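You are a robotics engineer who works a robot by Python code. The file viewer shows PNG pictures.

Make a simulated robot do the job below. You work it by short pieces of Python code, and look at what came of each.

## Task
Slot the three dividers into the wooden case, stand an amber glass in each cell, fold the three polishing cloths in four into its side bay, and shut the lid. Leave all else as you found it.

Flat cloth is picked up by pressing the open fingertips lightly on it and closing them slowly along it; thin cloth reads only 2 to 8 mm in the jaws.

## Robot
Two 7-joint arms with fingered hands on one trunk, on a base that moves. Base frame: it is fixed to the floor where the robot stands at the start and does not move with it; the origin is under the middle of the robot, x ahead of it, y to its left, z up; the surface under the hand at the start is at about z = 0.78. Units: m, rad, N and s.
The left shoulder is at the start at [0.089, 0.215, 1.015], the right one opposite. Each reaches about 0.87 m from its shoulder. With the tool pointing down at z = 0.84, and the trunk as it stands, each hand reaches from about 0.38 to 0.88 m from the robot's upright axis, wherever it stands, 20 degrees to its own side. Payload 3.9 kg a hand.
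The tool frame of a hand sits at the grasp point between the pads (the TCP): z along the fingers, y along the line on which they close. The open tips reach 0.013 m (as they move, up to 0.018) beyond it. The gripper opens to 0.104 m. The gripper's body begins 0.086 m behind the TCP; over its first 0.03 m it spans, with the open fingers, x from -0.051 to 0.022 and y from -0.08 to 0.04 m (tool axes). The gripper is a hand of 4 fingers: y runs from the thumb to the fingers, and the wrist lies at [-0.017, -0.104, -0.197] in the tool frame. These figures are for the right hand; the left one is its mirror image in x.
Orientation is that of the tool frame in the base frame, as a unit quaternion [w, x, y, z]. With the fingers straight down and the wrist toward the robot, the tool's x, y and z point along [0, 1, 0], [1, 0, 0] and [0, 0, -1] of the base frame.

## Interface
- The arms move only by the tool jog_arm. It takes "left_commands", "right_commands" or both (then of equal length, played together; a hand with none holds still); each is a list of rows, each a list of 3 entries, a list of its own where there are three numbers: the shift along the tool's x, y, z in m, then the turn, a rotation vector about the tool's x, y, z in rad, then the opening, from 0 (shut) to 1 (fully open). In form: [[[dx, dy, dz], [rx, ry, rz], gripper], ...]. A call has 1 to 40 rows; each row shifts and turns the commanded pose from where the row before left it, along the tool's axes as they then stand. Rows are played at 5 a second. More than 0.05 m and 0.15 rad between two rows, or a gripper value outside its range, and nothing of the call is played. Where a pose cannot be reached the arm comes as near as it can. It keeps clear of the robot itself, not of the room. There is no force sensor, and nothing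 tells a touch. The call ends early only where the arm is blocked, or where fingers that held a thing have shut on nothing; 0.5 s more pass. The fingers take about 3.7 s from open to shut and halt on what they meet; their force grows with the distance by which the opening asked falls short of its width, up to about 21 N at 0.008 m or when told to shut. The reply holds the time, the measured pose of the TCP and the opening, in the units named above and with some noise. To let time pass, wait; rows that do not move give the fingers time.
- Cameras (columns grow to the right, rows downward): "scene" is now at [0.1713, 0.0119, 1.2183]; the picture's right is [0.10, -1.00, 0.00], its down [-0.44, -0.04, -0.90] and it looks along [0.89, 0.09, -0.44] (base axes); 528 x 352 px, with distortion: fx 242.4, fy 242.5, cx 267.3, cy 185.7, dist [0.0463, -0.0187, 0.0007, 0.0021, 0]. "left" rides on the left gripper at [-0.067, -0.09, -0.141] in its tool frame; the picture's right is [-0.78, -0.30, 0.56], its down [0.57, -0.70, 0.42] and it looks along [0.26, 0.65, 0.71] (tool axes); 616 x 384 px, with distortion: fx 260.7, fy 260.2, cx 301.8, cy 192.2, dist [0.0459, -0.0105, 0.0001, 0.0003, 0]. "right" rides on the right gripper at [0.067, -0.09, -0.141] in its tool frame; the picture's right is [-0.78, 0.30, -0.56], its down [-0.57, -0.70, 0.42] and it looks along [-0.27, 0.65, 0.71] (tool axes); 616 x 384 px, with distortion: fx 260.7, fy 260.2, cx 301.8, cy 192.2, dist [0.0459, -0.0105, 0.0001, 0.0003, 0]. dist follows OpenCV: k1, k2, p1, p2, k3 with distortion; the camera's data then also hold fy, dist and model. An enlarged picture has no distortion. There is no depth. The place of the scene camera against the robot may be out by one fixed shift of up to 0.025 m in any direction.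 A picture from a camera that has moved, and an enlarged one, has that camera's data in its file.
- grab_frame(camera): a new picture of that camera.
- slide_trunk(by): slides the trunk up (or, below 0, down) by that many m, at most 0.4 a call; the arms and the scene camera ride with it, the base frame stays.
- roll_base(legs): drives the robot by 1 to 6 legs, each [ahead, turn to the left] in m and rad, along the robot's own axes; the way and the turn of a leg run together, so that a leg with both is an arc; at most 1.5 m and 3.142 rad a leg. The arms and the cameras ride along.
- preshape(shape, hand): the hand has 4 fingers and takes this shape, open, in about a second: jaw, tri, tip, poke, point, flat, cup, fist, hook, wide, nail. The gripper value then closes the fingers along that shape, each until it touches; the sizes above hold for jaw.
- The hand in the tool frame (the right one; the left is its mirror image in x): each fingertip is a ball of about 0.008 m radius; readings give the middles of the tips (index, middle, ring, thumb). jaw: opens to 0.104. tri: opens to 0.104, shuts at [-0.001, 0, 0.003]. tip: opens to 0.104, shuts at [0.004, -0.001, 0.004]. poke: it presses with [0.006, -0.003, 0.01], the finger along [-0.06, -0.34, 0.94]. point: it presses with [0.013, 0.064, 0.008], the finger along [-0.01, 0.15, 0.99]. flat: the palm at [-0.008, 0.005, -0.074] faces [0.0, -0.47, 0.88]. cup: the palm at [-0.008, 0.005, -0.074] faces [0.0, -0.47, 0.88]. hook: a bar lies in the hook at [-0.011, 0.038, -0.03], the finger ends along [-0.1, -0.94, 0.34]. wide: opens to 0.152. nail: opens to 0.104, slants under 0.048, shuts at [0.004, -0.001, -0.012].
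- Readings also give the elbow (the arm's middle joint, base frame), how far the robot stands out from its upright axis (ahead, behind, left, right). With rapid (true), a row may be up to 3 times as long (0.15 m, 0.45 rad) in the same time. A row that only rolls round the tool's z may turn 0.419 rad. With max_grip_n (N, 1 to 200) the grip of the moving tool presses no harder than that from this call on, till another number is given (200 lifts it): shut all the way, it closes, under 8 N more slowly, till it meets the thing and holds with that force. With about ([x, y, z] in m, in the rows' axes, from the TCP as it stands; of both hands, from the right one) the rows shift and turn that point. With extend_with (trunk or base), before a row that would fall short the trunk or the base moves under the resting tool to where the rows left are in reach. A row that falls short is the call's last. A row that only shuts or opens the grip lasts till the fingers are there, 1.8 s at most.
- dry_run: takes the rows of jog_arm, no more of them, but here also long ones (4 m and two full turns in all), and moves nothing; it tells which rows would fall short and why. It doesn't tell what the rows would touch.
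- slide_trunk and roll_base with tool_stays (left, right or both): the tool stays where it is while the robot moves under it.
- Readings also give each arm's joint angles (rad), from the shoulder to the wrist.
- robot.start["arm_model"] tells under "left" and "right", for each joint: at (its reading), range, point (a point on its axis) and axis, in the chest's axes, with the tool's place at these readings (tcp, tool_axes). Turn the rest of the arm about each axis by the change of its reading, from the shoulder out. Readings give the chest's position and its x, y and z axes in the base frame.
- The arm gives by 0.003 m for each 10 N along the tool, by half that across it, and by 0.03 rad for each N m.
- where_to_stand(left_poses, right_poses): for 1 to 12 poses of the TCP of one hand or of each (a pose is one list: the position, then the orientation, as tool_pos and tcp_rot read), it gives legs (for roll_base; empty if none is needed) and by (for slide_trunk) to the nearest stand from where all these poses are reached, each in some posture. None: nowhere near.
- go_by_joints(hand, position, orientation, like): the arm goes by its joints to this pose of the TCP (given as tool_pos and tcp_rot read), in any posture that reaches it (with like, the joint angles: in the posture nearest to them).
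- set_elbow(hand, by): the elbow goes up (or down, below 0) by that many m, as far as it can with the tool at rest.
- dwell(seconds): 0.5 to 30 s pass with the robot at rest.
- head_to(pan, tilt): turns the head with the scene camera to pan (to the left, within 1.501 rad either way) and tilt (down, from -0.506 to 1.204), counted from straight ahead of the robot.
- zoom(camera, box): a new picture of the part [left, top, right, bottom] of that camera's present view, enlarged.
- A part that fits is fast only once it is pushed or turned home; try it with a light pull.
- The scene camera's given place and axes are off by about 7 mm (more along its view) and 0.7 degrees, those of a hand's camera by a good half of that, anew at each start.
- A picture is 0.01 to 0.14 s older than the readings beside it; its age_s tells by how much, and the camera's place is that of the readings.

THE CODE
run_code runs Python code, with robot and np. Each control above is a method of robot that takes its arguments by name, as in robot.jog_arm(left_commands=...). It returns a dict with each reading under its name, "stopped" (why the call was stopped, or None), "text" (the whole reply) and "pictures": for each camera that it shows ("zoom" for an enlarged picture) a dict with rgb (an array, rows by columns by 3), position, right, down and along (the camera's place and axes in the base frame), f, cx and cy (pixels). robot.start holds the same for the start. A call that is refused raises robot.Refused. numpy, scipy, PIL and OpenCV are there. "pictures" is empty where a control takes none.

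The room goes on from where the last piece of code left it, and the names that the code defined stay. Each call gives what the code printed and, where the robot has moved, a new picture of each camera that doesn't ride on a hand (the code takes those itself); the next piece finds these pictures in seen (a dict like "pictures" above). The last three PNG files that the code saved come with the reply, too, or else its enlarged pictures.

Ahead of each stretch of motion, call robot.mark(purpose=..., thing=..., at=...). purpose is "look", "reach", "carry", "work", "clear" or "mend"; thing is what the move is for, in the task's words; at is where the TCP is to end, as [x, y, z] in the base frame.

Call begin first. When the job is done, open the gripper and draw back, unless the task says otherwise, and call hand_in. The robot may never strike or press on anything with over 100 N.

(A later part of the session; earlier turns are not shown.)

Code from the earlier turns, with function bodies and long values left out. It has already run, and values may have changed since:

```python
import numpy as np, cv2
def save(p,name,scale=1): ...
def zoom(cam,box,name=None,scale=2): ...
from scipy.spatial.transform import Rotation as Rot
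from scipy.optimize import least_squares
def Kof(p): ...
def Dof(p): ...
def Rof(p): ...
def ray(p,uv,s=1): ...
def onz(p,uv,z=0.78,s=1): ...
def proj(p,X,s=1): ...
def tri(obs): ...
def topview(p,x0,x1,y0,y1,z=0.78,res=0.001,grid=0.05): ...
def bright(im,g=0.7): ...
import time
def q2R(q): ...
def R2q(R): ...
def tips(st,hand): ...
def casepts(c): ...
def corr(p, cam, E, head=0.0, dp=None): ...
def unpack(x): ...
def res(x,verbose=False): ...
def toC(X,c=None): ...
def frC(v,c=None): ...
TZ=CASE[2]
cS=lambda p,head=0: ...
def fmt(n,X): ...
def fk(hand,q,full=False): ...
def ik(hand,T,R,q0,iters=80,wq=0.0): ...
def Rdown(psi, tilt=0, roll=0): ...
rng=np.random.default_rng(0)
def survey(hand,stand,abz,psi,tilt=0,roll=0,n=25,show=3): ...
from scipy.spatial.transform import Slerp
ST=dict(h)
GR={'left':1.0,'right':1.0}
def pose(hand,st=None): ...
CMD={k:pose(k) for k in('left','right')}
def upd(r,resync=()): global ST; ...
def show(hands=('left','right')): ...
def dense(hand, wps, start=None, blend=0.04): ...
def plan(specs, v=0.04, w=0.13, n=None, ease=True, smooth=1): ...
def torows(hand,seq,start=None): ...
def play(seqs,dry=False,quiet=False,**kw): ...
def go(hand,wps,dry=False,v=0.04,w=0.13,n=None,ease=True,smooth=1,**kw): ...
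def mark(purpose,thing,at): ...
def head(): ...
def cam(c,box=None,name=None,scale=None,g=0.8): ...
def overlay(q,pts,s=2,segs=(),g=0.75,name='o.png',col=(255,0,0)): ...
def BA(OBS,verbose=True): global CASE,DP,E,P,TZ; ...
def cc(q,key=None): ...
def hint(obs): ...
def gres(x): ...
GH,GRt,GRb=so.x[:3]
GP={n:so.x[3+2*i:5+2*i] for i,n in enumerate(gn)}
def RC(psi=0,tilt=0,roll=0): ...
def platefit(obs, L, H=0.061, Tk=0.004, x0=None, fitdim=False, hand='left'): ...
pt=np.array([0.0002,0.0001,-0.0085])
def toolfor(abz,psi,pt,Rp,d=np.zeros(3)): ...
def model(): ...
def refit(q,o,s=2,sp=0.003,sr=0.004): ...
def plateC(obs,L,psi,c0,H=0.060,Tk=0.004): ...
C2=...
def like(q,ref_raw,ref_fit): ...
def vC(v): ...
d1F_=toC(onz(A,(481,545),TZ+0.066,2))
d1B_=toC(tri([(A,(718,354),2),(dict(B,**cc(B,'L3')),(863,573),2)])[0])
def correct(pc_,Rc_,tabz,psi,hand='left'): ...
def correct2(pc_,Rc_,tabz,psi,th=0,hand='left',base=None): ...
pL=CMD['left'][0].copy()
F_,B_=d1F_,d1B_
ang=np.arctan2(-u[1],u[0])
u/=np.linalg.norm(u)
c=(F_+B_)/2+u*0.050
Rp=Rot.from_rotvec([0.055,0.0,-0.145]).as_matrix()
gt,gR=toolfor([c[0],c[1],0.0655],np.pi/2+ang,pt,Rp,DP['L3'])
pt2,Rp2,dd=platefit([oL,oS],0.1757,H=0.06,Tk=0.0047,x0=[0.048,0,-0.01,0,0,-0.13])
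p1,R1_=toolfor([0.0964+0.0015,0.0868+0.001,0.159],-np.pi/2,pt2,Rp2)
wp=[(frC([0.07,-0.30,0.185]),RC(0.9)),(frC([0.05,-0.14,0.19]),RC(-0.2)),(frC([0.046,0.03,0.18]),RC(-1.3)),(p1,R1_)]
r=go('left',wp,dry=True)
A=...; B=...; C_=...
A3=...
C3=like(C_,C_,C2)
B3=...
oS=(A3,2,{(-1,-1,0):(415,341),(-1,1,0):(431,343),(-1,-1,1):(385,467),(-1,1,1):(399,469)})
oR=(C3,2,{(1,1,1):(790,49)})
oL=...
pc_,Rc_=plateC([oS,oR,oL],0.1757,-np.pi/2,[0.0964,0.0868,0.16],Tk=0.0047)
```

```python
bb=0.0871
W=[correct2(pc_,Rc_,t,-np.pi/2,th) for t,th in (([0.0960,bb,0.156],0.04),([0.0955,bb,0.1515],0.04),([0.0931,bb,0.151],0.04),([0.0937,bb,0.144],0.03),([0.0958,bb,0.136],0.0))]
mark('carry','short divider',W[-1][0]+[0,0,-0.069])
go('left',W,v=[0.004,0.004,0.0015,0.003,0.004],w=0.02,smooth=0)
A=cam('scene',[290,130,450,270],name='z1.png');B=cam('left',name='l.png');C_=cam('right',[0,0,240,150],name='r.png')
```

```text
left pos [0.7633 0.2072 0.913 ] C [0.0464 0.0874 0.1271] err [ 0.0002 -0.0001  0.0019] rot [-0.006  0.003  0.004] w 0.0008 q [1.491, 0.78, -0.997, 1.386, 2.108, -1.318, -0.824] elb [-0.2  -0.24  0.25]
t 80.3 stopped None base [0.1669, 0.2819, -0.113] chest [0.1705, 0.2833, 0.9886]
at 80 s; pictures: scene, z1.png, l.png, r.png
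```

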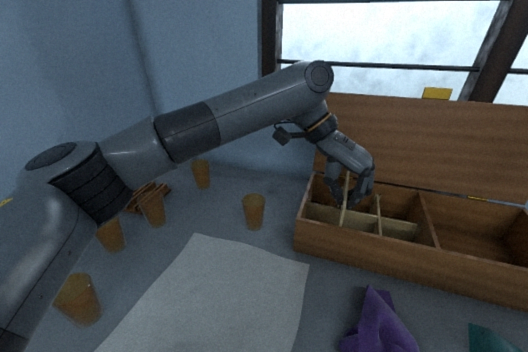

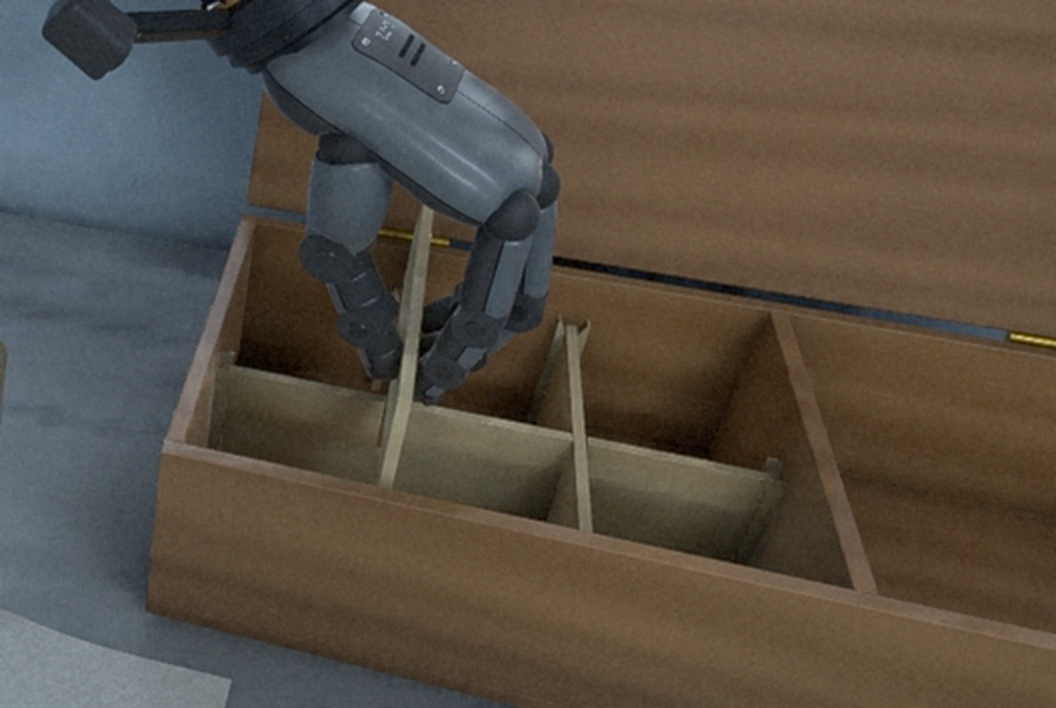

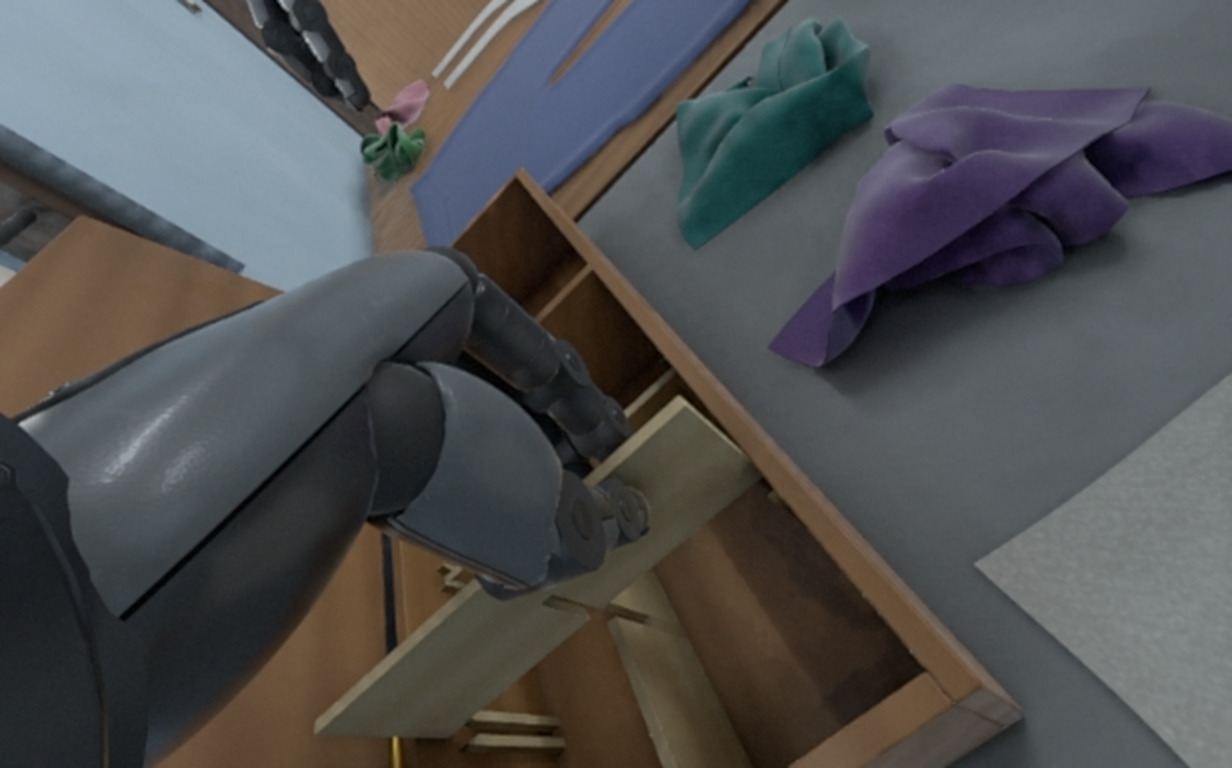

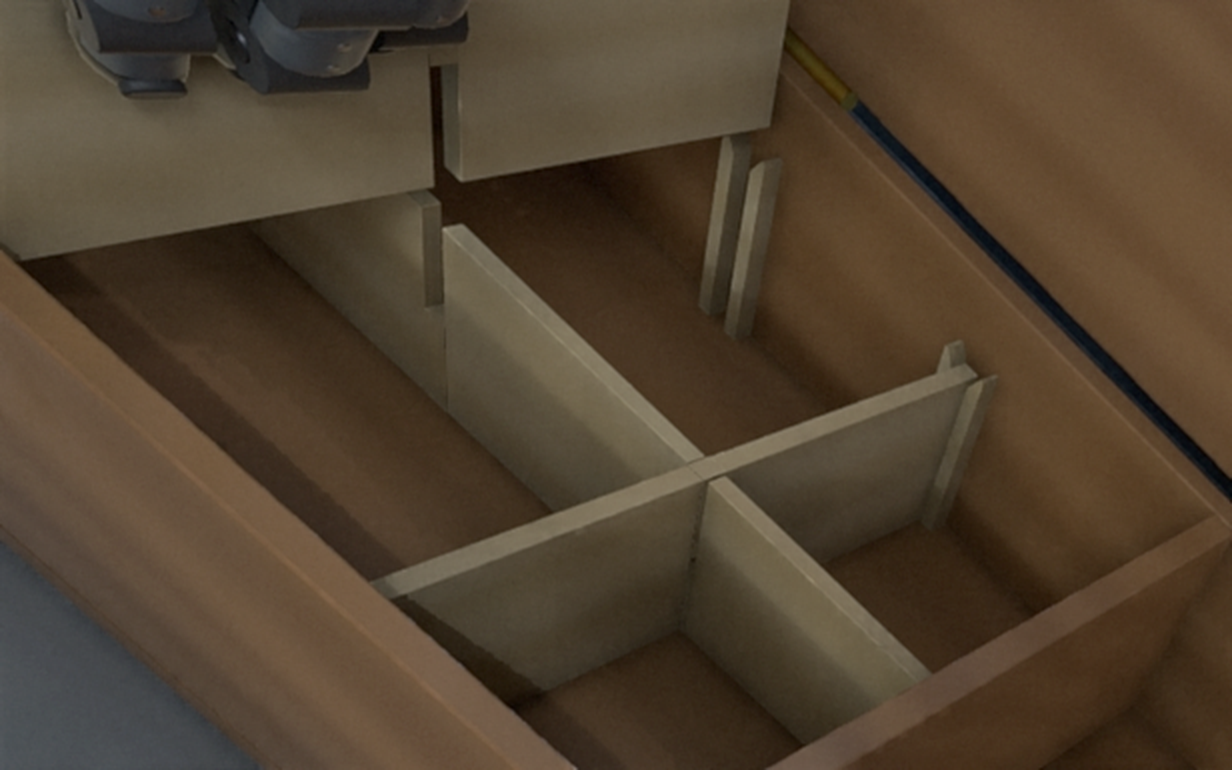

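```python
go('left',[(CMD['left'][0]+[0,0,-0.0375],)],v=0.007)
Zq=cam('left',[230,270,330,340],name='z1.png',g=0.55);C_=cam('right',[40,20,160,95],name='r.png',g=0.6);B=cam('left',name='l.png')
```

```text
left pos [0.763  0.2064 0.8749] C [0.0463 0.0883 0.089 ] err [-0.0001 -0.0009  0.0013] rot [ 0.003 -0.003  0.006] w 0.0008 q [1.45, 0.778, -1.044, 1.41, 2.094, -1.262, -0.85] elb [-0.2  -0.24  0.24]
t 82.0 stopped None base [0.1669, 0.2819, -0.113] chest [0.1705, 0.2832, 0.9884]
at 82 s; pictures: scene, z1.png, r.png, l.png
```

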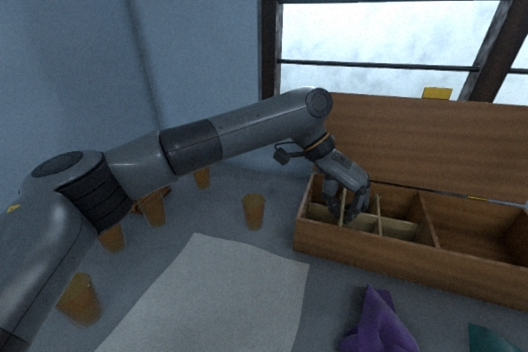

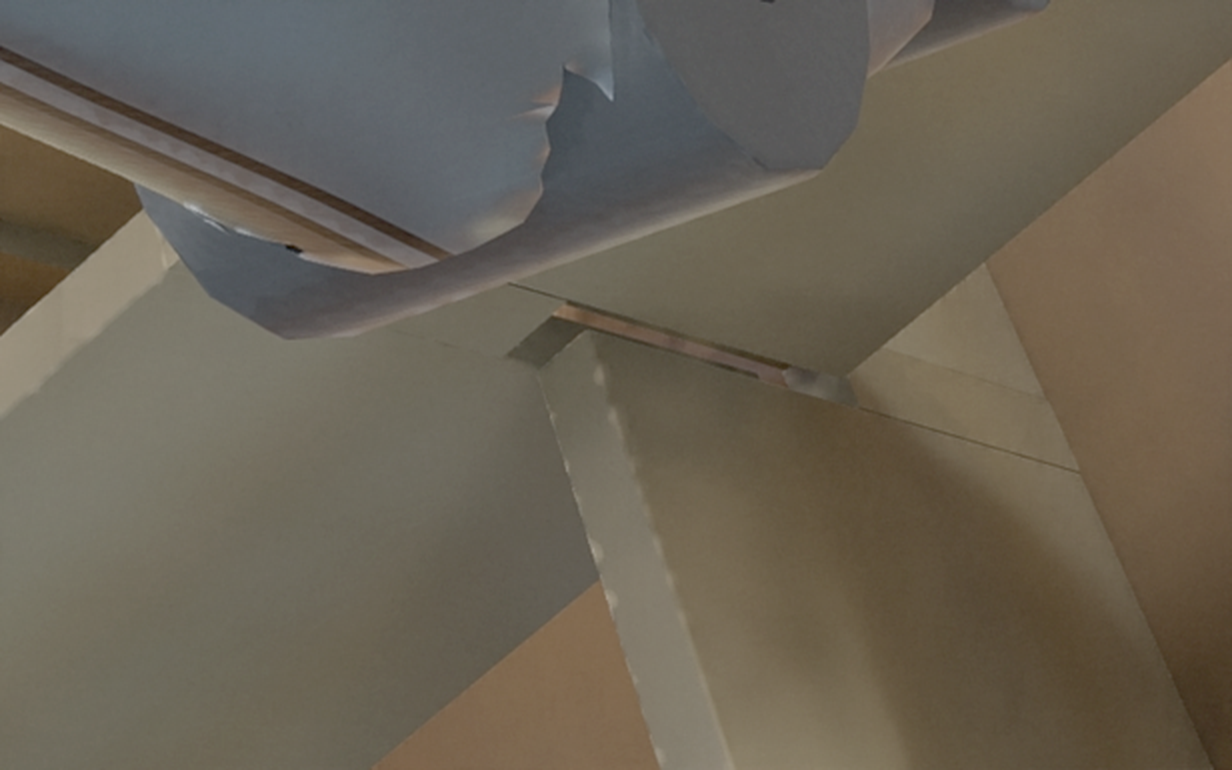

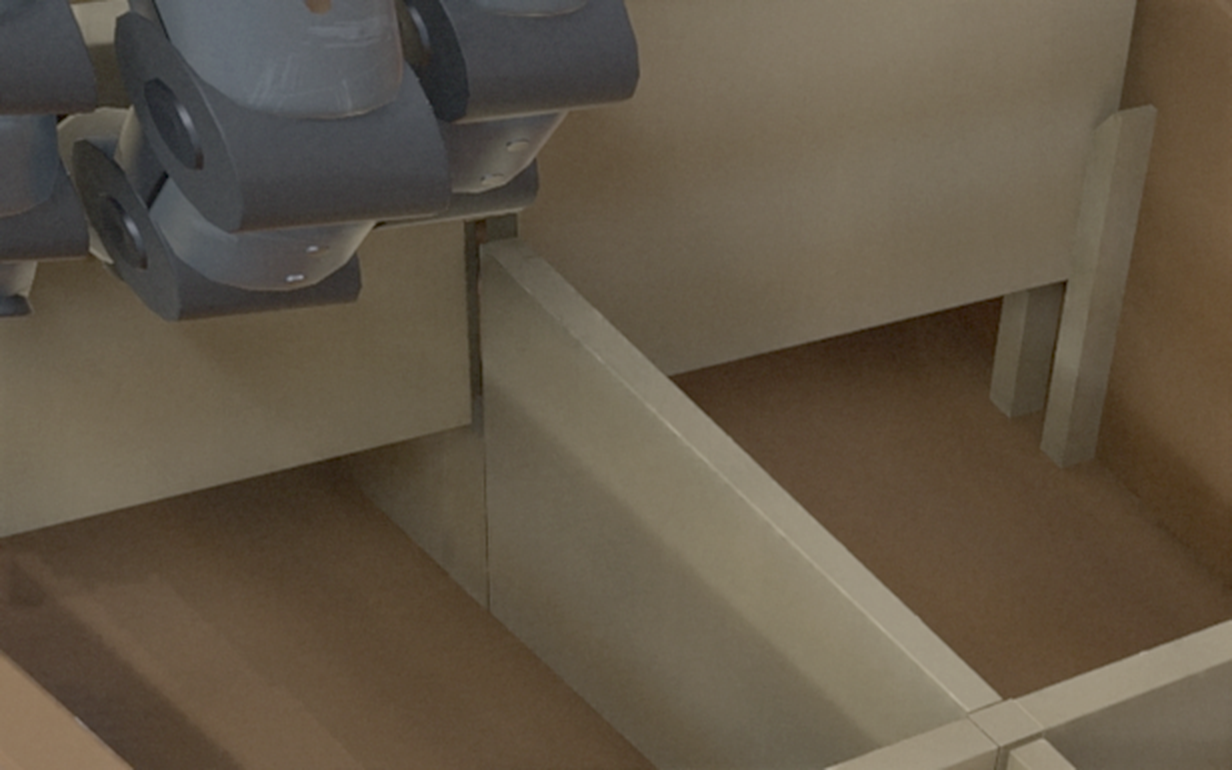

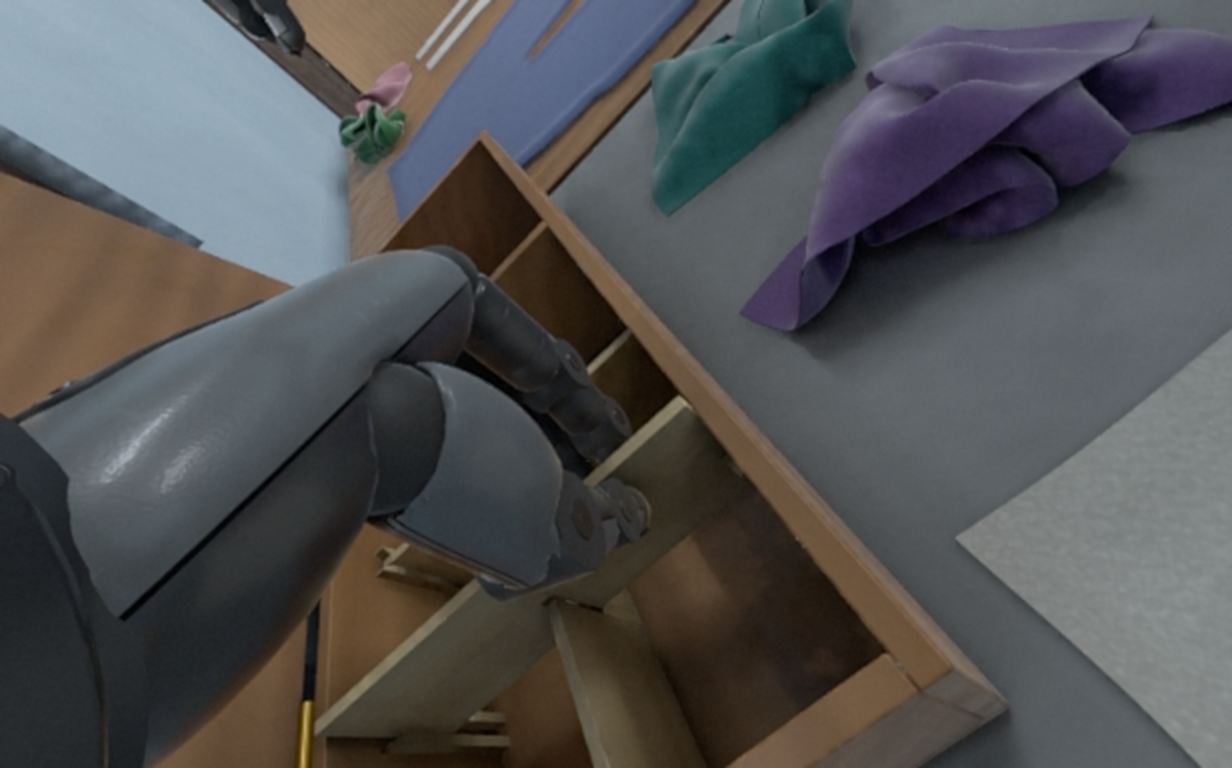

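```python
go('left',[(CMD['left'][0]+vC([0.0003,-0.0003,-0.009]),)],v=0.003)
Zq=cam('left',[230,270,330,340],name='z1.png',g=0.55);C_=cam('right',[40,20,160,95],name='r.png',g=0.6)
```

```text
left pos [0.7635 0.2065 0.8661] C [0.0467 0.0881 0.0802] err [ 0.     -0.001   0.0015] rot [ 0.001 -0.002  0.004] w 0.0008 q [1.436, 0.777, -1.047, 1.414, 2.086, -1.251, -0.857] elb [-0.2  -0.24  0.23]
t 83.3 stopped None base [0.1669, 0.2819, -0.113] chest [0.1704, 0.2831, 0.9884]
at 83 s; pictures: scene, z1.png, r.png
```

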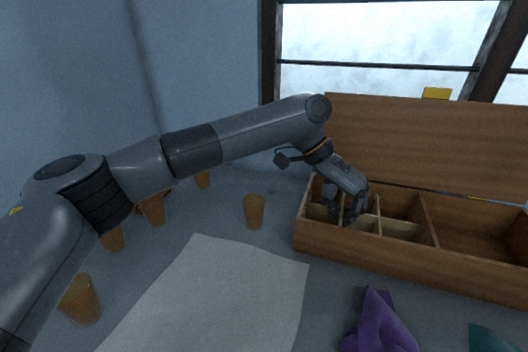

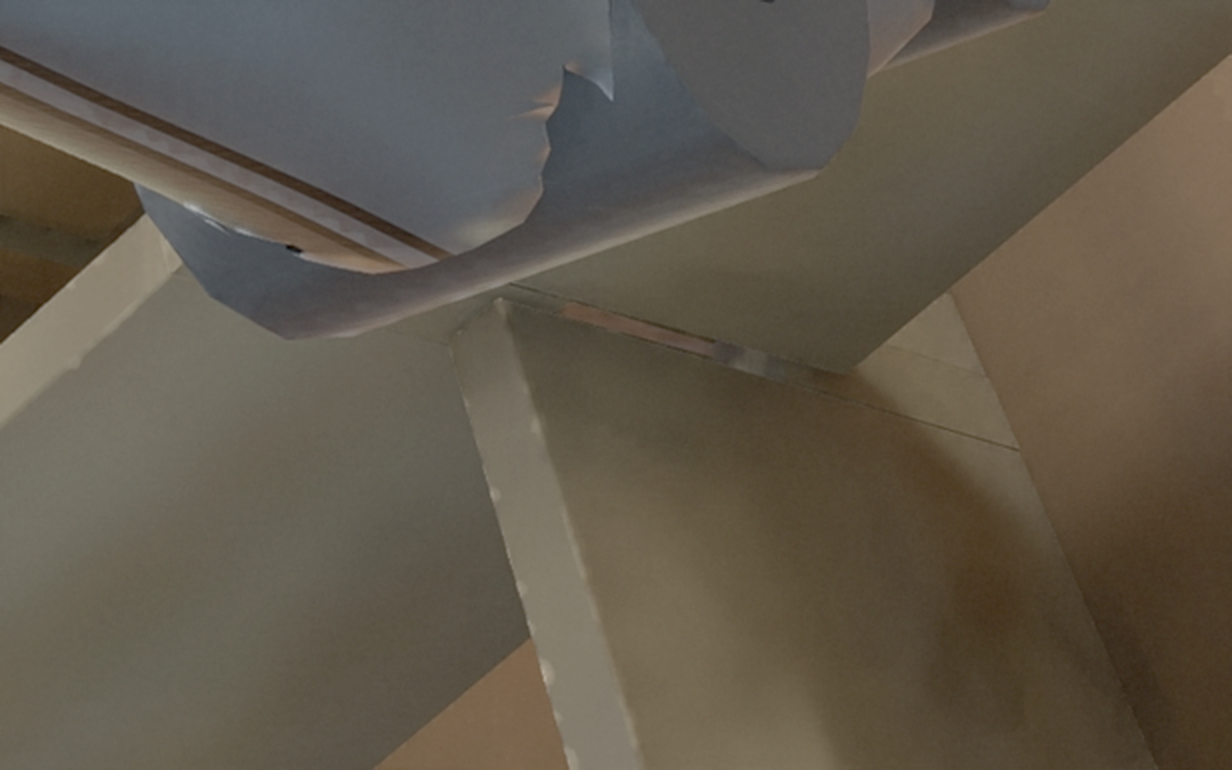

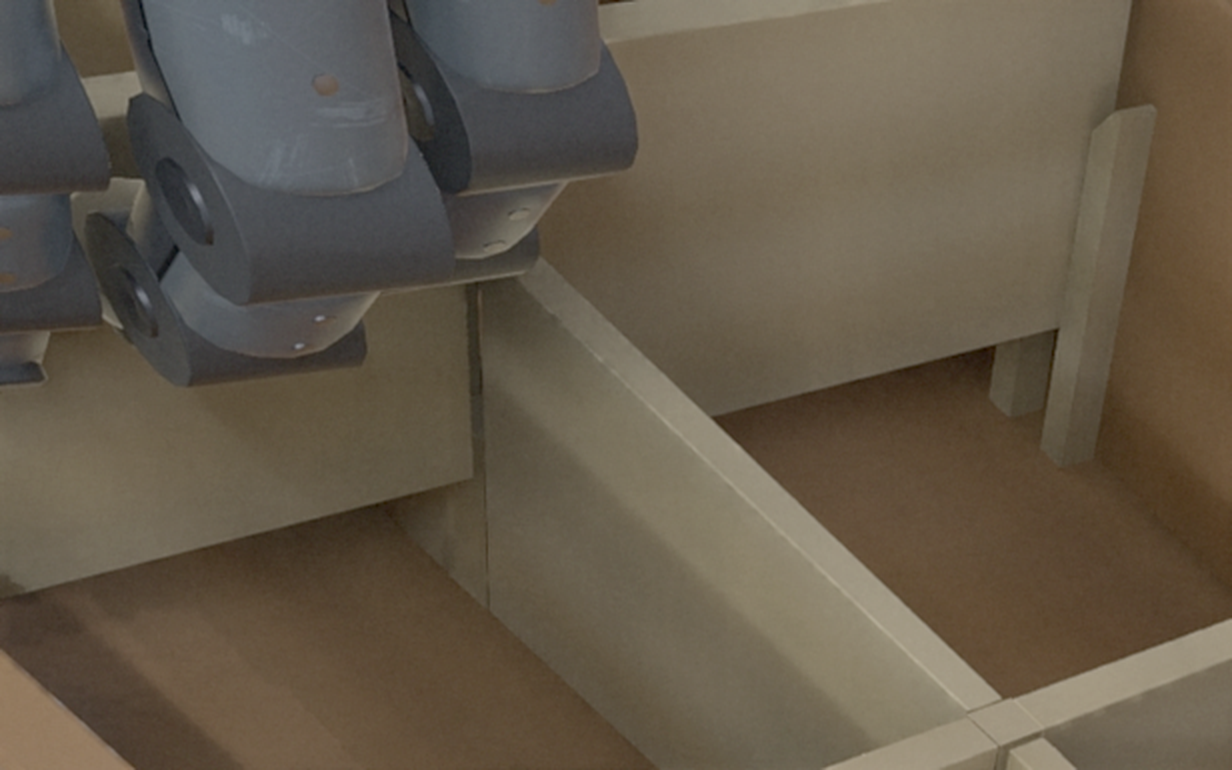

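```python
go('left',[(CMD['left'][0]+[0,0,-0.0225],)],v=0.006)
pL=CMD['left'][0].copy()
mark('clear','short divider',pL+[0,0,0.09])
go('left',[(pL,None,0.18)],n=1,quiet=True)
go('left',[(pL+[0,0,0.03],),(pL+vC([0.0,-0.02,0.085]),RC(-1.3),0.4),(frC([0.049,-0.10,0.16]),RC(-0.8),0.8)],v=[0.02,0.04,0.04])
A=cam('scene',[290,150,450,270],name='z1.png')
mark('reach','amber glass',frC([0.049,-0.111,0.072]))
upd(robot.preshape(shape='tri',hand='left'));GR['left']=1.0;print(ST['left_fingertips'],ST['left_grip_width'])
A=cam('scene',[150,60,330,240],name='z2.png');B=cam('left',name='l.png')
```

```text
left pos [0.7632 0.2063 0.8444] C [0.0465 0.0883 0.0585] err [-0.0003 -0.0012  0.0023] rot [ 0.003 -0.001  0.004] w 0.0008 q [1.4, 0.771, -1.056, 1.428, 2.063, -1.223, -0.871] elb [-0.2  -0.24  0.22]
t 84.8 stopped None base [0.1669, 0.2819, -0.113] chest [0.1703, 0.2828, 0.9884]
left pos [0.7926 0.3915 0.947 ] C [ 0.0492 -0.0992  0.1611] err [ 0.0001 -0.0009  0.0011] rot [-0.001 -0.003  0.004] w 0.0851 q [1.501, 1.377, -1.129, 1.82, 1.874, -1.089, -0.026] elb [-0.31 -0.36  0.29]
t 89.2 stopped None base [0.1669, 0.2819, -0.113] chest [0.1702, 0.2829, 0.9892]
[[-0.012, 0.0591, 0.0032], [0.0109, 0.0589, 0.0047], [0.03, -0.007, -0.052], [0.0004, -0.0595, 0.0003]] 0.1037
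at 90 s; pictures: scene, z1.png, z2.png, l.png
```

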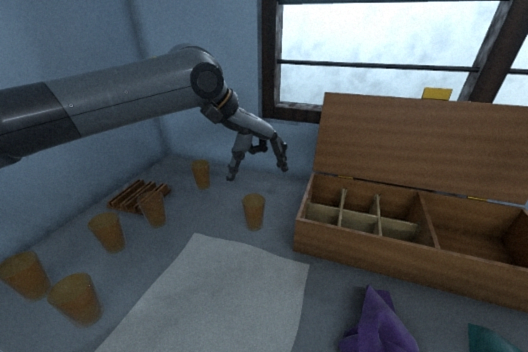

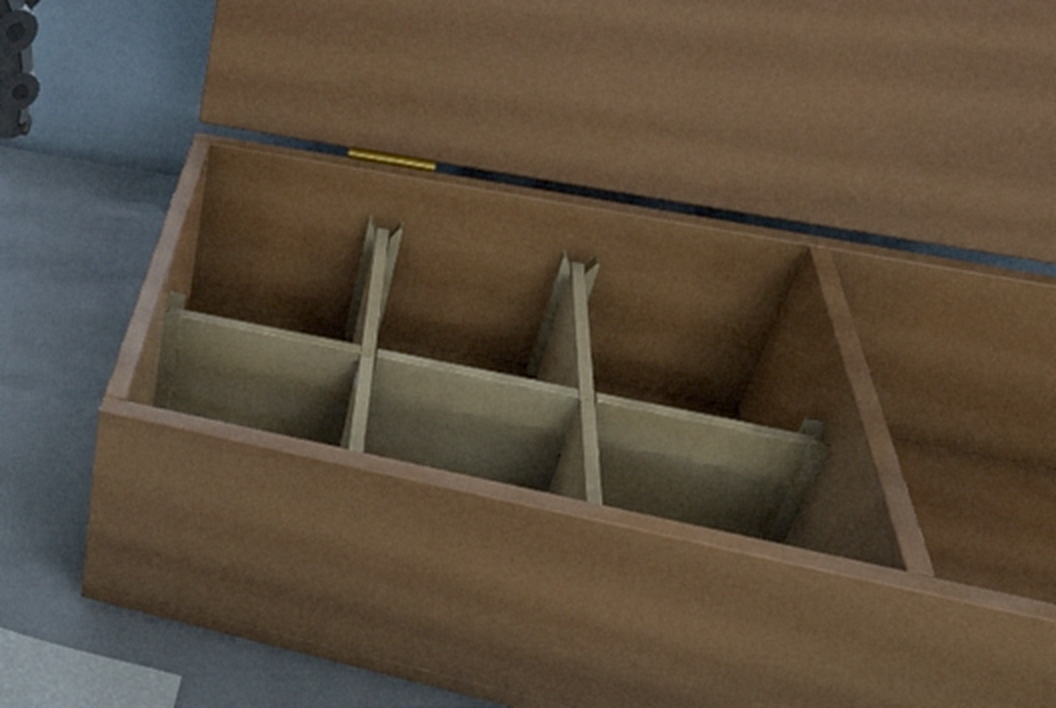

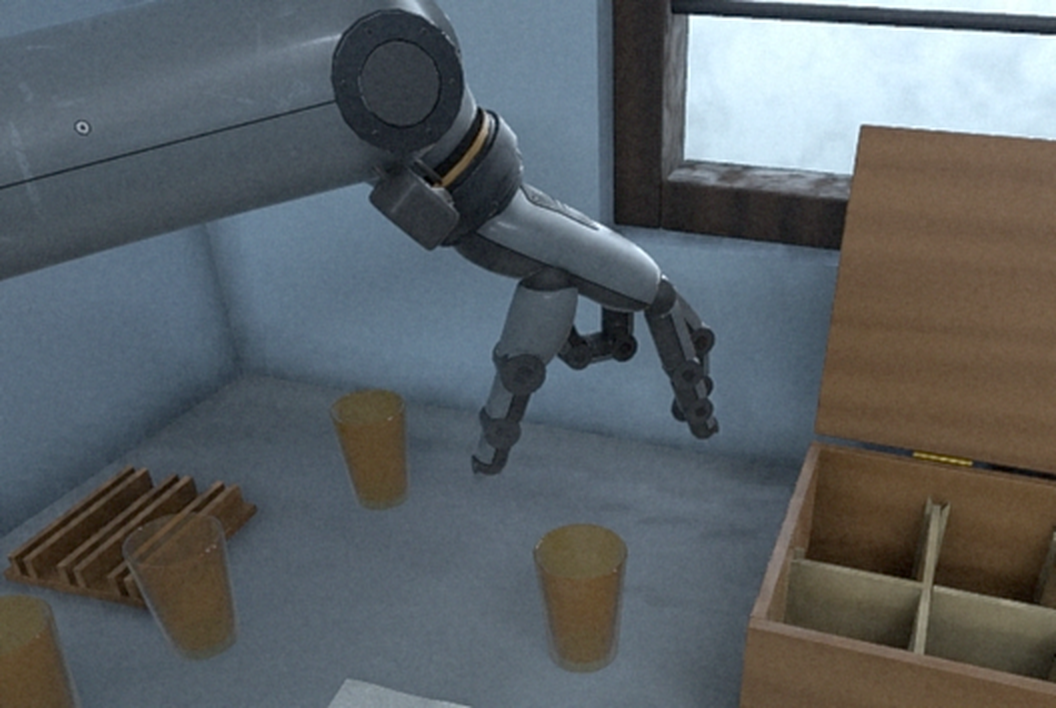

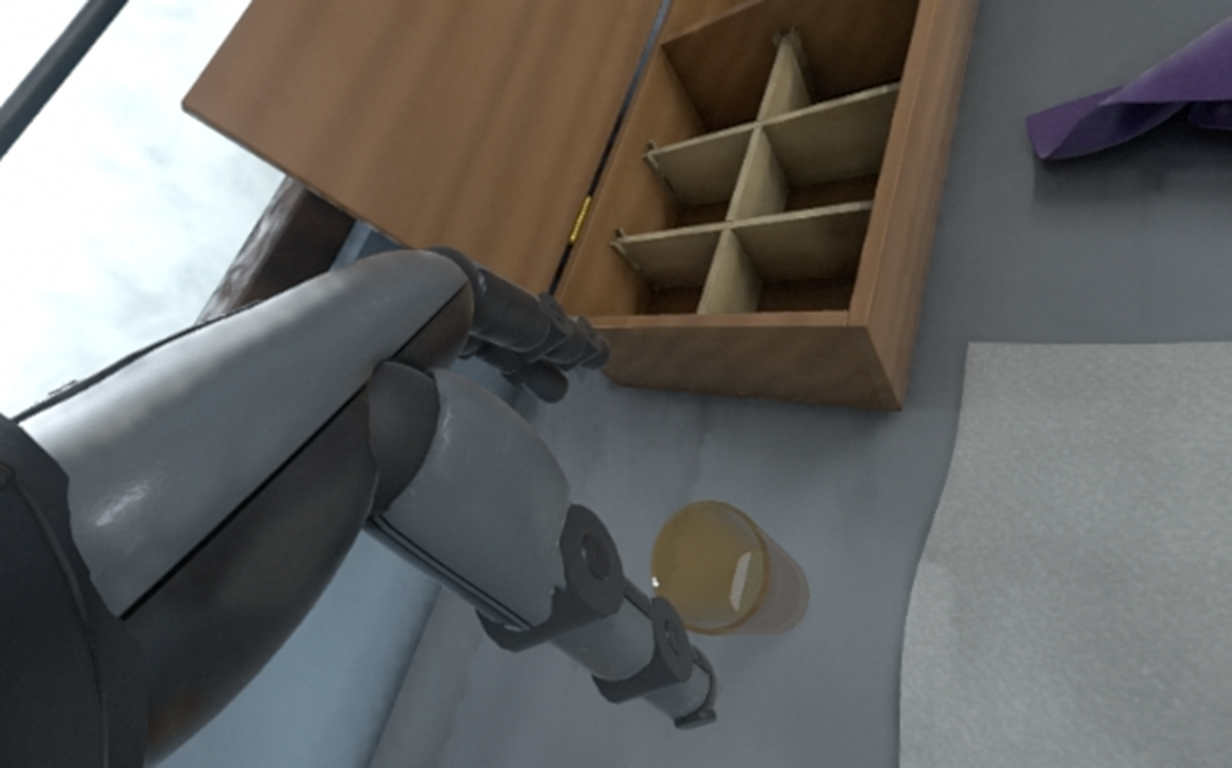

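```python
import itertools
cellsA=[(0.0076,0.0938),(0.0986,0.1852)];cellsB=[(0.0076,0.0848),(0.0895,0.1642),(0.169,0.2461)]
def foot(psi,op=0.004):
    pts=[]
    for x0,x1,y0,y1 in((-0.021,0.021,0.028,0.050+op),(-0.012,0.012,-0.045-op,-0.028)):
        for x_ in np.linspace(x0,x1,7):
            for y_ in np.linspace(y0,y1,4): pts.append((x_,y_))
    pts=np.array(pts);yv=np.array([np.cos(psi),-np.sin(psi)]);xv=np.array([-np.sin(psi),-np.cos(psi)])
    return pts[:,:1]*xv+pts[:,1:]*yv
def clear(cell,g,psi,others):
    f=foot(psi)+g;(a0,a1),(b0,b1)=cellsA[cell[0]],cellsB[cell[1]]
    cw=min(f[:,0].min()-0.0076,0.1852-f[:,0].max(),f[:,1].min()-0.0076,0.2461-f[:,1].max())
    cg=min(g[0]-a0,a1-g[0],g[1]-b0,b1-g[1])-0.026
    cn=min([np.linalg.norm(f-o,axis=1).min()-0.0273 for o in others]+[1])
    return cw,cg,cn
def optorder(order,lo=-1.75,hi=0.9):
    from scipy.optimize import differential_evolution
    bd=[]
    for c in order: bd+=[(cellsA[c[0]][0]+0.026,cellsA[c[0]][1]-0.026),(cellsB[c[1]][0]+0.026,cellsB[c[1]][1]-0.026),(lo,hi)]
    def f(x):
        x=x.reshape(-1,3);v=np.array([clear(c,x[i,:2],x[i,2],x[:i,:2]) for i,c in enumerate(order)]).ravel()
        return np.log(np.exp(-v/0.001).sum())*0.001
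    from scipy.optimize import minimize
    best=None
    for k in range(6):
        x0=np.array([[np.mean(cellsA[c[0]]),np.mean(cellsB[c[1]]),rng.choice([-0.75,0.7,-0.75,-1.5])] for c in order]).ravel()
        sc=np.tile([0.01,0.01,0.5],len(order))
        o=minimize(lambda y:f(y*sc)*100,x0/sc,bounds=np.array(bd)/sc[:,None],method='L-BFGS-B',options=dict(maxiter=40))
        if best is None or o.fun<best.fun: best=o
    x=(best.x*sc).reshape(-1,3);print(order,-best.fun/100)
    for i,c in enumerate(order): print('  ',c,x[i],np.array(clear(c,x[i,:2],x[i,2],x[:i,:2])))
    return x
t0=time.time()
for order in ([(1,2),(1,1),(1,0),(0,2),(0,1),(0,0)],[(1,2),(0,2),(1,1),(0,1),(1,0),(0,0)],[(1,2),(1,0),(1,1),(0,2),(0,0),(0,1)]):
    optorder(order)
print(time.time()-t0)
```

```text
[(1, 2), (1, 1), (1, 0), (0, 2), (0, 1), (0, 0)] -0.0027219969278570975
   (1, 2) [ 0.1311  0.2189 -0.    ] [0.0001 0.0012 1.    ]
   (1, 1) [ 0.1421  0.1377 -1.75  ] [0.0225 0.0005 0.0008]
   (1, 0) [ 0.1448  0.0565 -1.5606] [-0.0002  0.0023  0.0001]
   (0, 2) [ 0.0504  0.1957 -0.7391] [-0.0015  0.0007 -0.0005]
   (0, 1) [ 0.0505  0.1155 -1.5258] [ 0.0231 -0.     -0.0009]
   (0, 0) [ 0.0542  0.0497 -0.6956] [0.0013 0.0091 0.0047]
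[(1, 2), (0, 2), (1, 1), (0, 1), (1, 0), (0, 0)] -0.000943290374845765
   (1, 2) [ 0.1264  0.1985 -0.5146] [0.0015 0.0018 1.    ]
   (0, 2) [0.0518 0.2012 0.8002] [0.0014 0.0062 0.0034]
   (1, 1) [0.127  0.13   0.8597] [0.0071 0.0024 0.0051]
   (0, 1) [ 0.0502  0.1176 -1.6228] [0.0188 0.0021 0.0021]
   (1, 0) [ 0.1353  0.0554 -0.9426] [0.0011 0.0034 0.0023]
   (0, 0) [0.0543 0.0575 0.651 ] [0.0005 0.0013 0.0016]
[(1, 2), (1, 0), (1, 1), (0, 2), (0, 0), (0, 1)] -0.000811430267507623
   (1, 2) [0.1258 0.2176 0.3248] [0.0015 0.0012 1.    ]
   (1, 0) [ 0.1461  0.0576 -1.5731] [0.0009 0.0012 0.0788]
   (1, 1) [ 0.1347  0.1349 -1.692 ] [0.0327 0.0033 0.0019]
   (0, 2) [0.0552 0.2023 0.7149] [0.0026 0.0073 0.0097]
   (0, 0) [ 0.0507  0.0577 -1.5838] [0.001  0.0011 0.0404]
   (0, 1) [ 0.0537  0.1261 -0.7866] [0.003  0.0106 0.0043]
31.136756658554077
at 90 s; pictures: none, as the robot has not moved
```

```python
from scipy.optimize import minimize
def refine(order,x0):
    bd=[]
    for c in order: bd+=[(cellsA[c[0]][0]+0.026,cellsA[c[0]][1]-0.026),(cellsB[c[1]][0]+0.026,cellsB[c[1]][1]-0.026),(-1.7,0.8)]
    def f(x):
        x=x.reshape(-1,3);v=np.array([clear(c,x[i,:2],x[i,2],x[:i,:2]) for i,c in enumerate(order)]).ravel()
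        return np.log(np.exp(-v/0.002).sum())*0.002
    sc=np.tile([0.01,0.01,0.5],len(order))
    o=minimize(lambda y:f(y*sc)*100,np.ravel(x0)/sc,bounds=np.array(bd)/sc[:,None],method='L-BFGS-B',options=dict(maxiter=60))
    x=(o.x*sc).reshape(-1,3);print(order,-o.fun/100)
    for i,c in enumerate(order): print('  ',c,x[i],np.array(clear(c,x[i,:2],x[i,2],x[:i,:2])))
    return x
X1=refine([(1,1),(1,2),(1,0),(0,1),(0,2),(0,0)],[[0.145,0.127,-1.5],[0.128,0.211,0],[0.128,0.042,0],[0.053,0.13,-0.75],[0.053,0.199,0.75],[0.053,0.055,-0.75]])
X2=refine([(1,1),(0,1),(1,2),(1,0),(0,2),(0,0)],[[0.145,0.127,-1.5],[0.048,0.127,-1.5],[0.128,0.211,0],[0.128,0.042,0],[0.053,0.199,0.75],[0.053,0.055,-0.75]])
for abz,psi in [((0.128,0.211,0.08),0),((0.145,0.127,0.08),-1.5),((0.145,0.127,0.08),-1.0),((0.053,0.199,0.08),0.75),((0.053,0.199,0.08),0.6)]:
    survey('left',(-0.5535,0.0958,0.03,0.989),abz,psi,n=6,show=2)
```

```text
[(1, 1), (1, 2), (1, 0), (0, 1), (0, 2), (0, 0)] -0.00015946208422550534
   (1, 1) [ 0.1449  0.1271 -1.5122] [0.0162 0.0111 1.    ]
   (1, 2) [0.1281 0.2166 0.    ] [0.0031 0.0035 0.0422]
   (1, 0) [ 0.128   0.0375 -0.0001] [0.0032 0.0034 0.0421]
   (0, 1) [ 0.0565  0.1264 -1.1585] [0.0183 0.0109 0.0306]
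   (0, 2) [0.0594 0.1998 0.6803] [0.0061 0.0048 0.0081]
   (0, 0) [ 0.059   0.0532 -0.6759] [0.0056 0.0056 0.0072]
[(1, 1), (0, 1), (1, 2), (1, 0), (0, 2), (0, 0)] -0.00014429668459798857
   (1, 1) [ 0.1449  0.1274 -1.5163] [0.0164 0.0108 1.    ]
   (0, 1) [ 0.0476  0.1258 -1.4994] [0.0211 0.0103 0.051 ]
   (1, 2) [ 0.1278  0.2169 -0.    ] [0.0034 0.0032 0.042 ]
   (1, 0) [ 0.1278  0.0369 -0.    ] [0.0034 0.0032 0.0431]
   (0, 2) [0.059  0.2006 0.6755] [0.0054 0.0056 0.0074]
   (0, 0) [ 0.0588  0.0535 -0.684 ] [0.0056 0.0053 0.0083]
(0.128, 0.211, 0.08) 0 5
    m0.71 [ 1.75  0.31 -1.46  1.18  1.18 -1.24  1.31] elbow [-0.18 -0.09  0.27]
    m0.67 [ 1.64  0.28 -1.29  1.16  1.02 -1.34  1.25] elbow [-0.18 -0.09  0.24]
(0.145, 0.127, 0.08) -1.5 5
    m0.43 [ 1.63  0.2  -0.82  0.46  1.72 -1.42 -0.98] elbow [-0.18 -0.07  0.24]
    m0.39 [ 1.68  0.22 -1.01  0.43  1.92 -1.39 -1.  ] elbow [-0.19 -0.07  0.25]
(0.145, 0.127, 0.08) -1.0 6
    m0.92 [ 1.52  0.53 -1.11  1.15  1.6  -1.08 -0.14] elbow [-0.18 -0.17  0.23]
    m0.95 [ 1.56  0.55 -1.18  1.15  1.67 -1.04 -0.14] elbow [-0.18 -0.17  0.24]
(0.053, 0.199, 0.08) 0.75 6
    m0.25 [ 1.82  0.22 -1.47  1.26  1.29 -1.76  2.08] elbow [-0.19 -0.06  0.28]
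    m0.26 [ 1.84  0.22 -1.48  1.26  1.31 -1.74  2.08] elbow [-0.19 -0.06  0.29]
(0.053, 0.199, 0.08) 0.6 5
    m0.30 [ 1.79  0.28 -1.44  1.35  1.21 -1.7   1.97] elbow [-0.19 -0.08  0.28]
    m0.34 [ 1.82  0.29 -1.48  1.36  1.26 -1.67  1.99] elbow [-0.19 -0.08  0.29]
at 90 s; pictures: none, as the robot has not moved
```

```python
DL=np.array([-0.0015,-0.0005,0.001])
def circ(q,uvs,z,r,s=2,d=None):
    if d is not None: q=dict(q,position=q['position']+d)
    X=np.array([toC(onz(q,u,TZ+z,s))[:2] for u in uvs])
    so=least_squares(lambda c:np.linalg.norm(X-c,axis=1)-r,X.mean(0));return so.x,np.round(so.fun,4)
print(circ(B,[(705,500),(651,563),(769,565),(715,634)],GH,GRt,d=DL),GP['g6'])
def gpose(ab,z,psi,d=DL): return frC([ab[0],ab[1],z])-d,RC(psi)
def pickglass(n,psi,via=(),vv=(),lift=0.095,z=0.074):
    gt,gR=gpose(GP[n],z,psi)
    wp=list(via)+[(gt+[0,0,0.055],gR,0.75),(gt+[0,0,0.02],),(gt,)]
    r=go('left',wp,dry=True)
    if 'every row' not in r['text']: return False
    mark('reach','amber glass',gt)
    go('left',wp,v=list(vv)+[0.04,0.03,0.015],w=0.14)
    go('left',[(gt,None,0.0)],n=1,quiet=True,max_grip_n=12);print(ST['left_grip_width'],ST['left_fingertips'])
    return True
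ok=pickglass('g6',-1.0)
A=cam('scene',[200,130,310,240],name='z1.png');B=cam('left',name='l.png')
```

```text
(array([ 0.0503, -0.1113]), array([0.0005, 0.0003, 0.0002, 0.0005])) [ 0.0489 -0.1113]
dry 6 every row is in reach
left fingertips at the last pose, as now bent (base frame): [[0.809, 0.344, 0.857], [0.83, 0.354, 0.856], [0.82, 0.422, 0.911], [0.771, 0.458, 0.859]]
left pos [0.796  0.4033 0.8597] C [ 0.0509 -0.1113  0.0738] err [ 0.0005 -0.0007  0.0008] rot [0.    0.    0.003] w 0.0787 q [1.353, 1.349, -1.161, 1.787, 1.944, -0.993, -0.349] elb [-0.31 -0.36  0.27]
t 91.9 stopped None base [0.1669, 0.2819, -0.113] chest [0.1703, 0.2831, 0.9891]
0.0445 [[-0.0097, 0.0276, 0.0034], [0.011, 0.0264, 0.0035], [0.0301, -0.007, -0.06], [-0.0003, -0.0362, 0.0031]]
at 94 s; pictures: scene, z1.png, l.png
```

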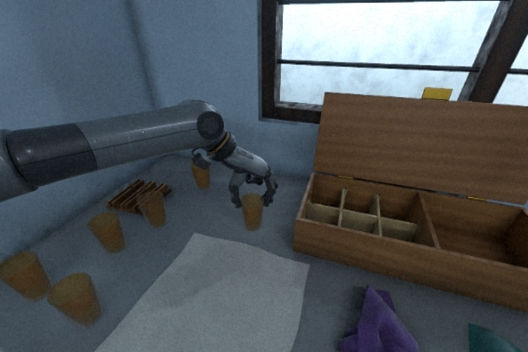

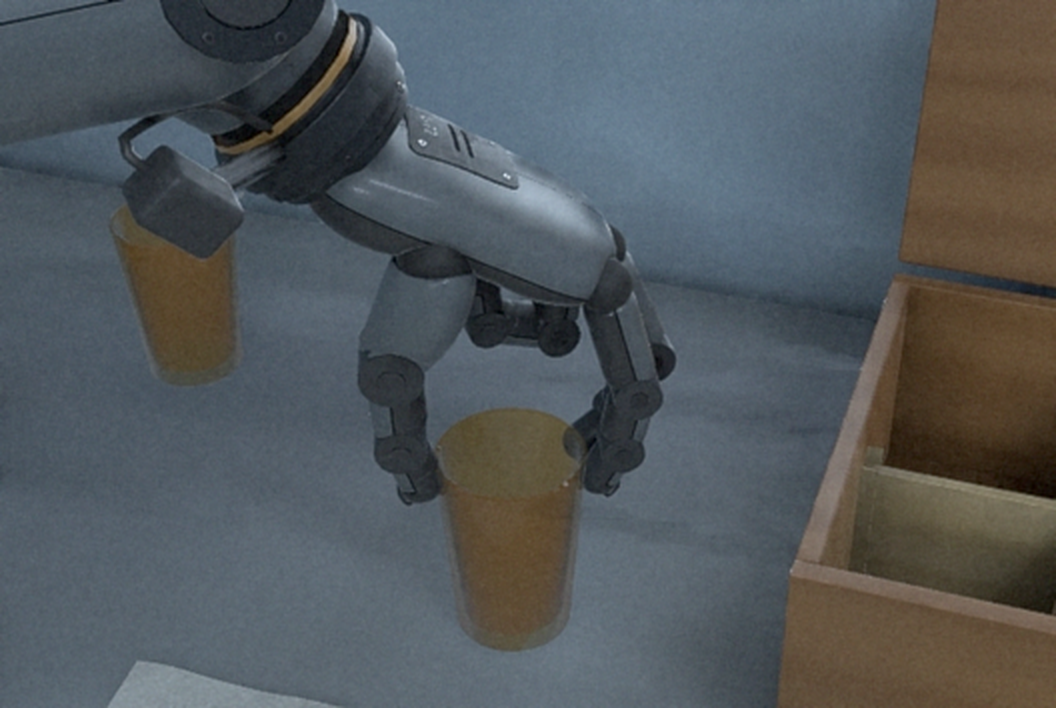

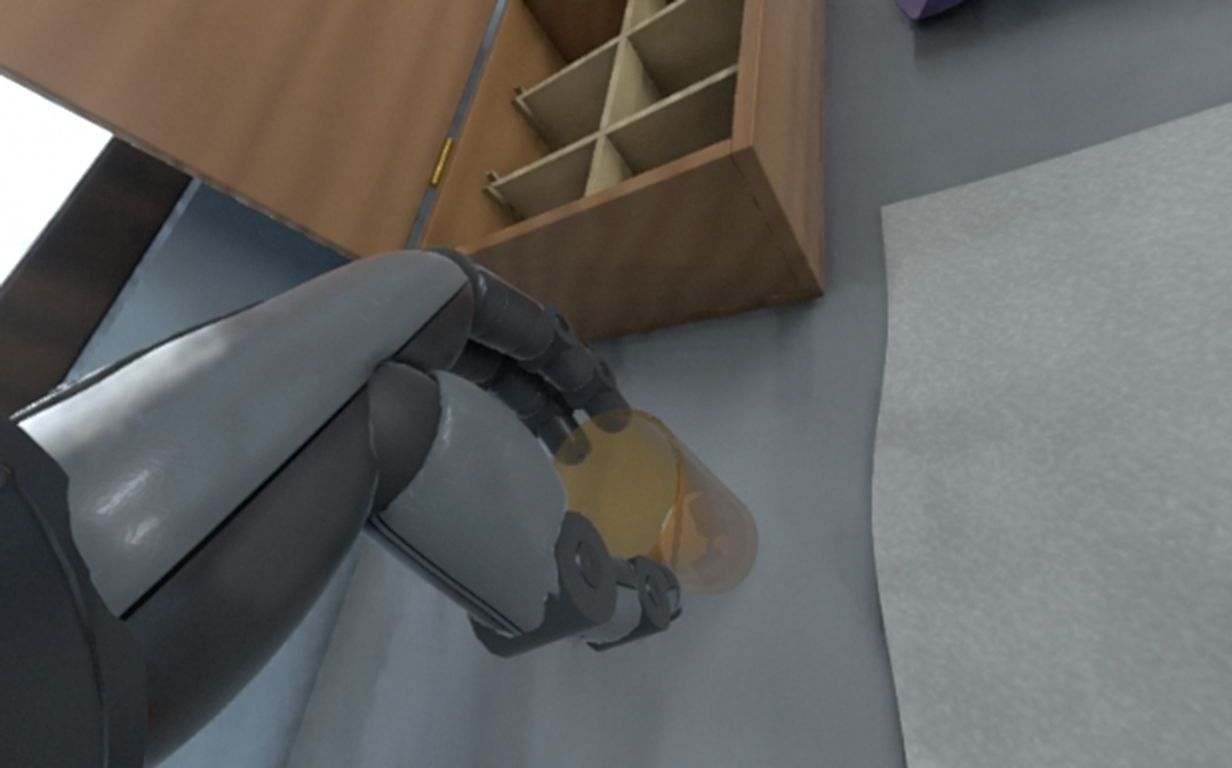

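```python
def gcentre():
    t=np.array(ST['left_fingertips'])[[0,1,3],:2]
    so=least_squares(lambda x:np.linalg.norm(t-x[:2],axis=1)-x[2],[0,0,0.033]);return so.x
def drawglass(q,top,axis,name,extra=()):
    axis=np.array(axis)/np.linalg.norm(axis);e1=np.cross(axis,[1,0,0]);e1/=np.linalg.norm(e1);e2=np.cross(axis,e1);sg=[]
    th=np.linspace(0,2*np.pi,25)
    for c,r in((top,GRt),(top+axis*GH,GRb)):
        X=[c+r*(np.cos(t)*e1+np.sin(t)*e2) for t in th];sg+=list(zip(X[:-1],X[1:]))
    overlay(q,list(extra),segs=sg,name=name)
def carryglass(ab,psi,via=(),zh=0.182):
    gc=gcentre();print('gc',gc);R_=RC(psi)
    tp=frC([ab[0],ab[1],zh])-R_@np.array([gc[0],gc[1],0])-DC
    p_=CMD['left'][0]
    wp=[(p_+[0,0,0.03],),(p_+[0,0,0.105],)]+list(via)+[(tp+vC([-0.005,-0.06,0.016]),),(tp,R_)]
    # spread the turn over the way
    R0=CMD['left'][1];Ps=np.array([w[0] for w in wp[1:]]);s=np.r_[0,np.cumsum(np.linalg.norm(np.diff(Ps,axis=0),axis=1))];s/=s[-1]
    sl=Slerp([0,1],Rot.from_matrix([R0,R_]))
    wp=wp[:1]+[(w[0],sl(min(1,t)).as_matrix()) for w,t in zip(wp[1:],s)]
    r=go('left',wp,dry=True)
    if 'every row' not in r['text']: return False
    mark('carry','amber glass',tp-[0,0,zh-0.081])
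    go('left',wp,v=[0.02,0.04]+[0.045]*(len(wp)-3)+[0.03],w=0.13)
    return True
DC=np.array([-0.002,0.0005,0.001])
def glasspics():
    global A,B,C_
    A=cam('scene',[280,110,470,270]);B=cam('left',[220,130,450,350]);C_=like(cam('right',[0,0,300,200]),None,C2)
    gc=gcentre();p_,R_=pose('left');top=p_+DC+R_@np.array([gc[0],gc[1],-0.0045])
    print('gc',gc,'top',toC(top))
    drawglass(A,top,R_[:,2],'o1.png');drawglass(dict(B,position=B['position']+DC),top,R_[:,2],'o2.png');drawglass(C_,top,R_[:,2],'o3.png')
if carryglass((0.142,0.127),-1.1): glasspics()
```

```text
gc [-0.0011 -0.0037  0.0325]
dry 11 every row is in reach
left fingertips at the last pose, as now bent (base frame): [[0.857, 0.12, 0.964], [0.875, 0.128, 0.964], [0.883, 0.166, 1.028], [0.845, 0.184, 0.965]]
left pos [0.8567 0.1499 0.9675] C [0.147  0.1309 0.1816] err [ 0.0002 -0.0009  0.0006] rot [-0.001 -0.004  0.005] w 0.0441 q [1.763, 0.48, -1.141, 0.878, 1.876, -1.232, -0.353] elb [-0.19 -0.13  0.3 ]
t 97.3 stopped None base [0.1669, 0.2819, -0.113] chest [0.1706, 0.2833, 0.9883]
gc [-0.0011 -0.0037  0.0325] top [0.1423 0.1278 0.1871]
at 97 s; pictures: scene, o1.png, o2.png, o3.png
```

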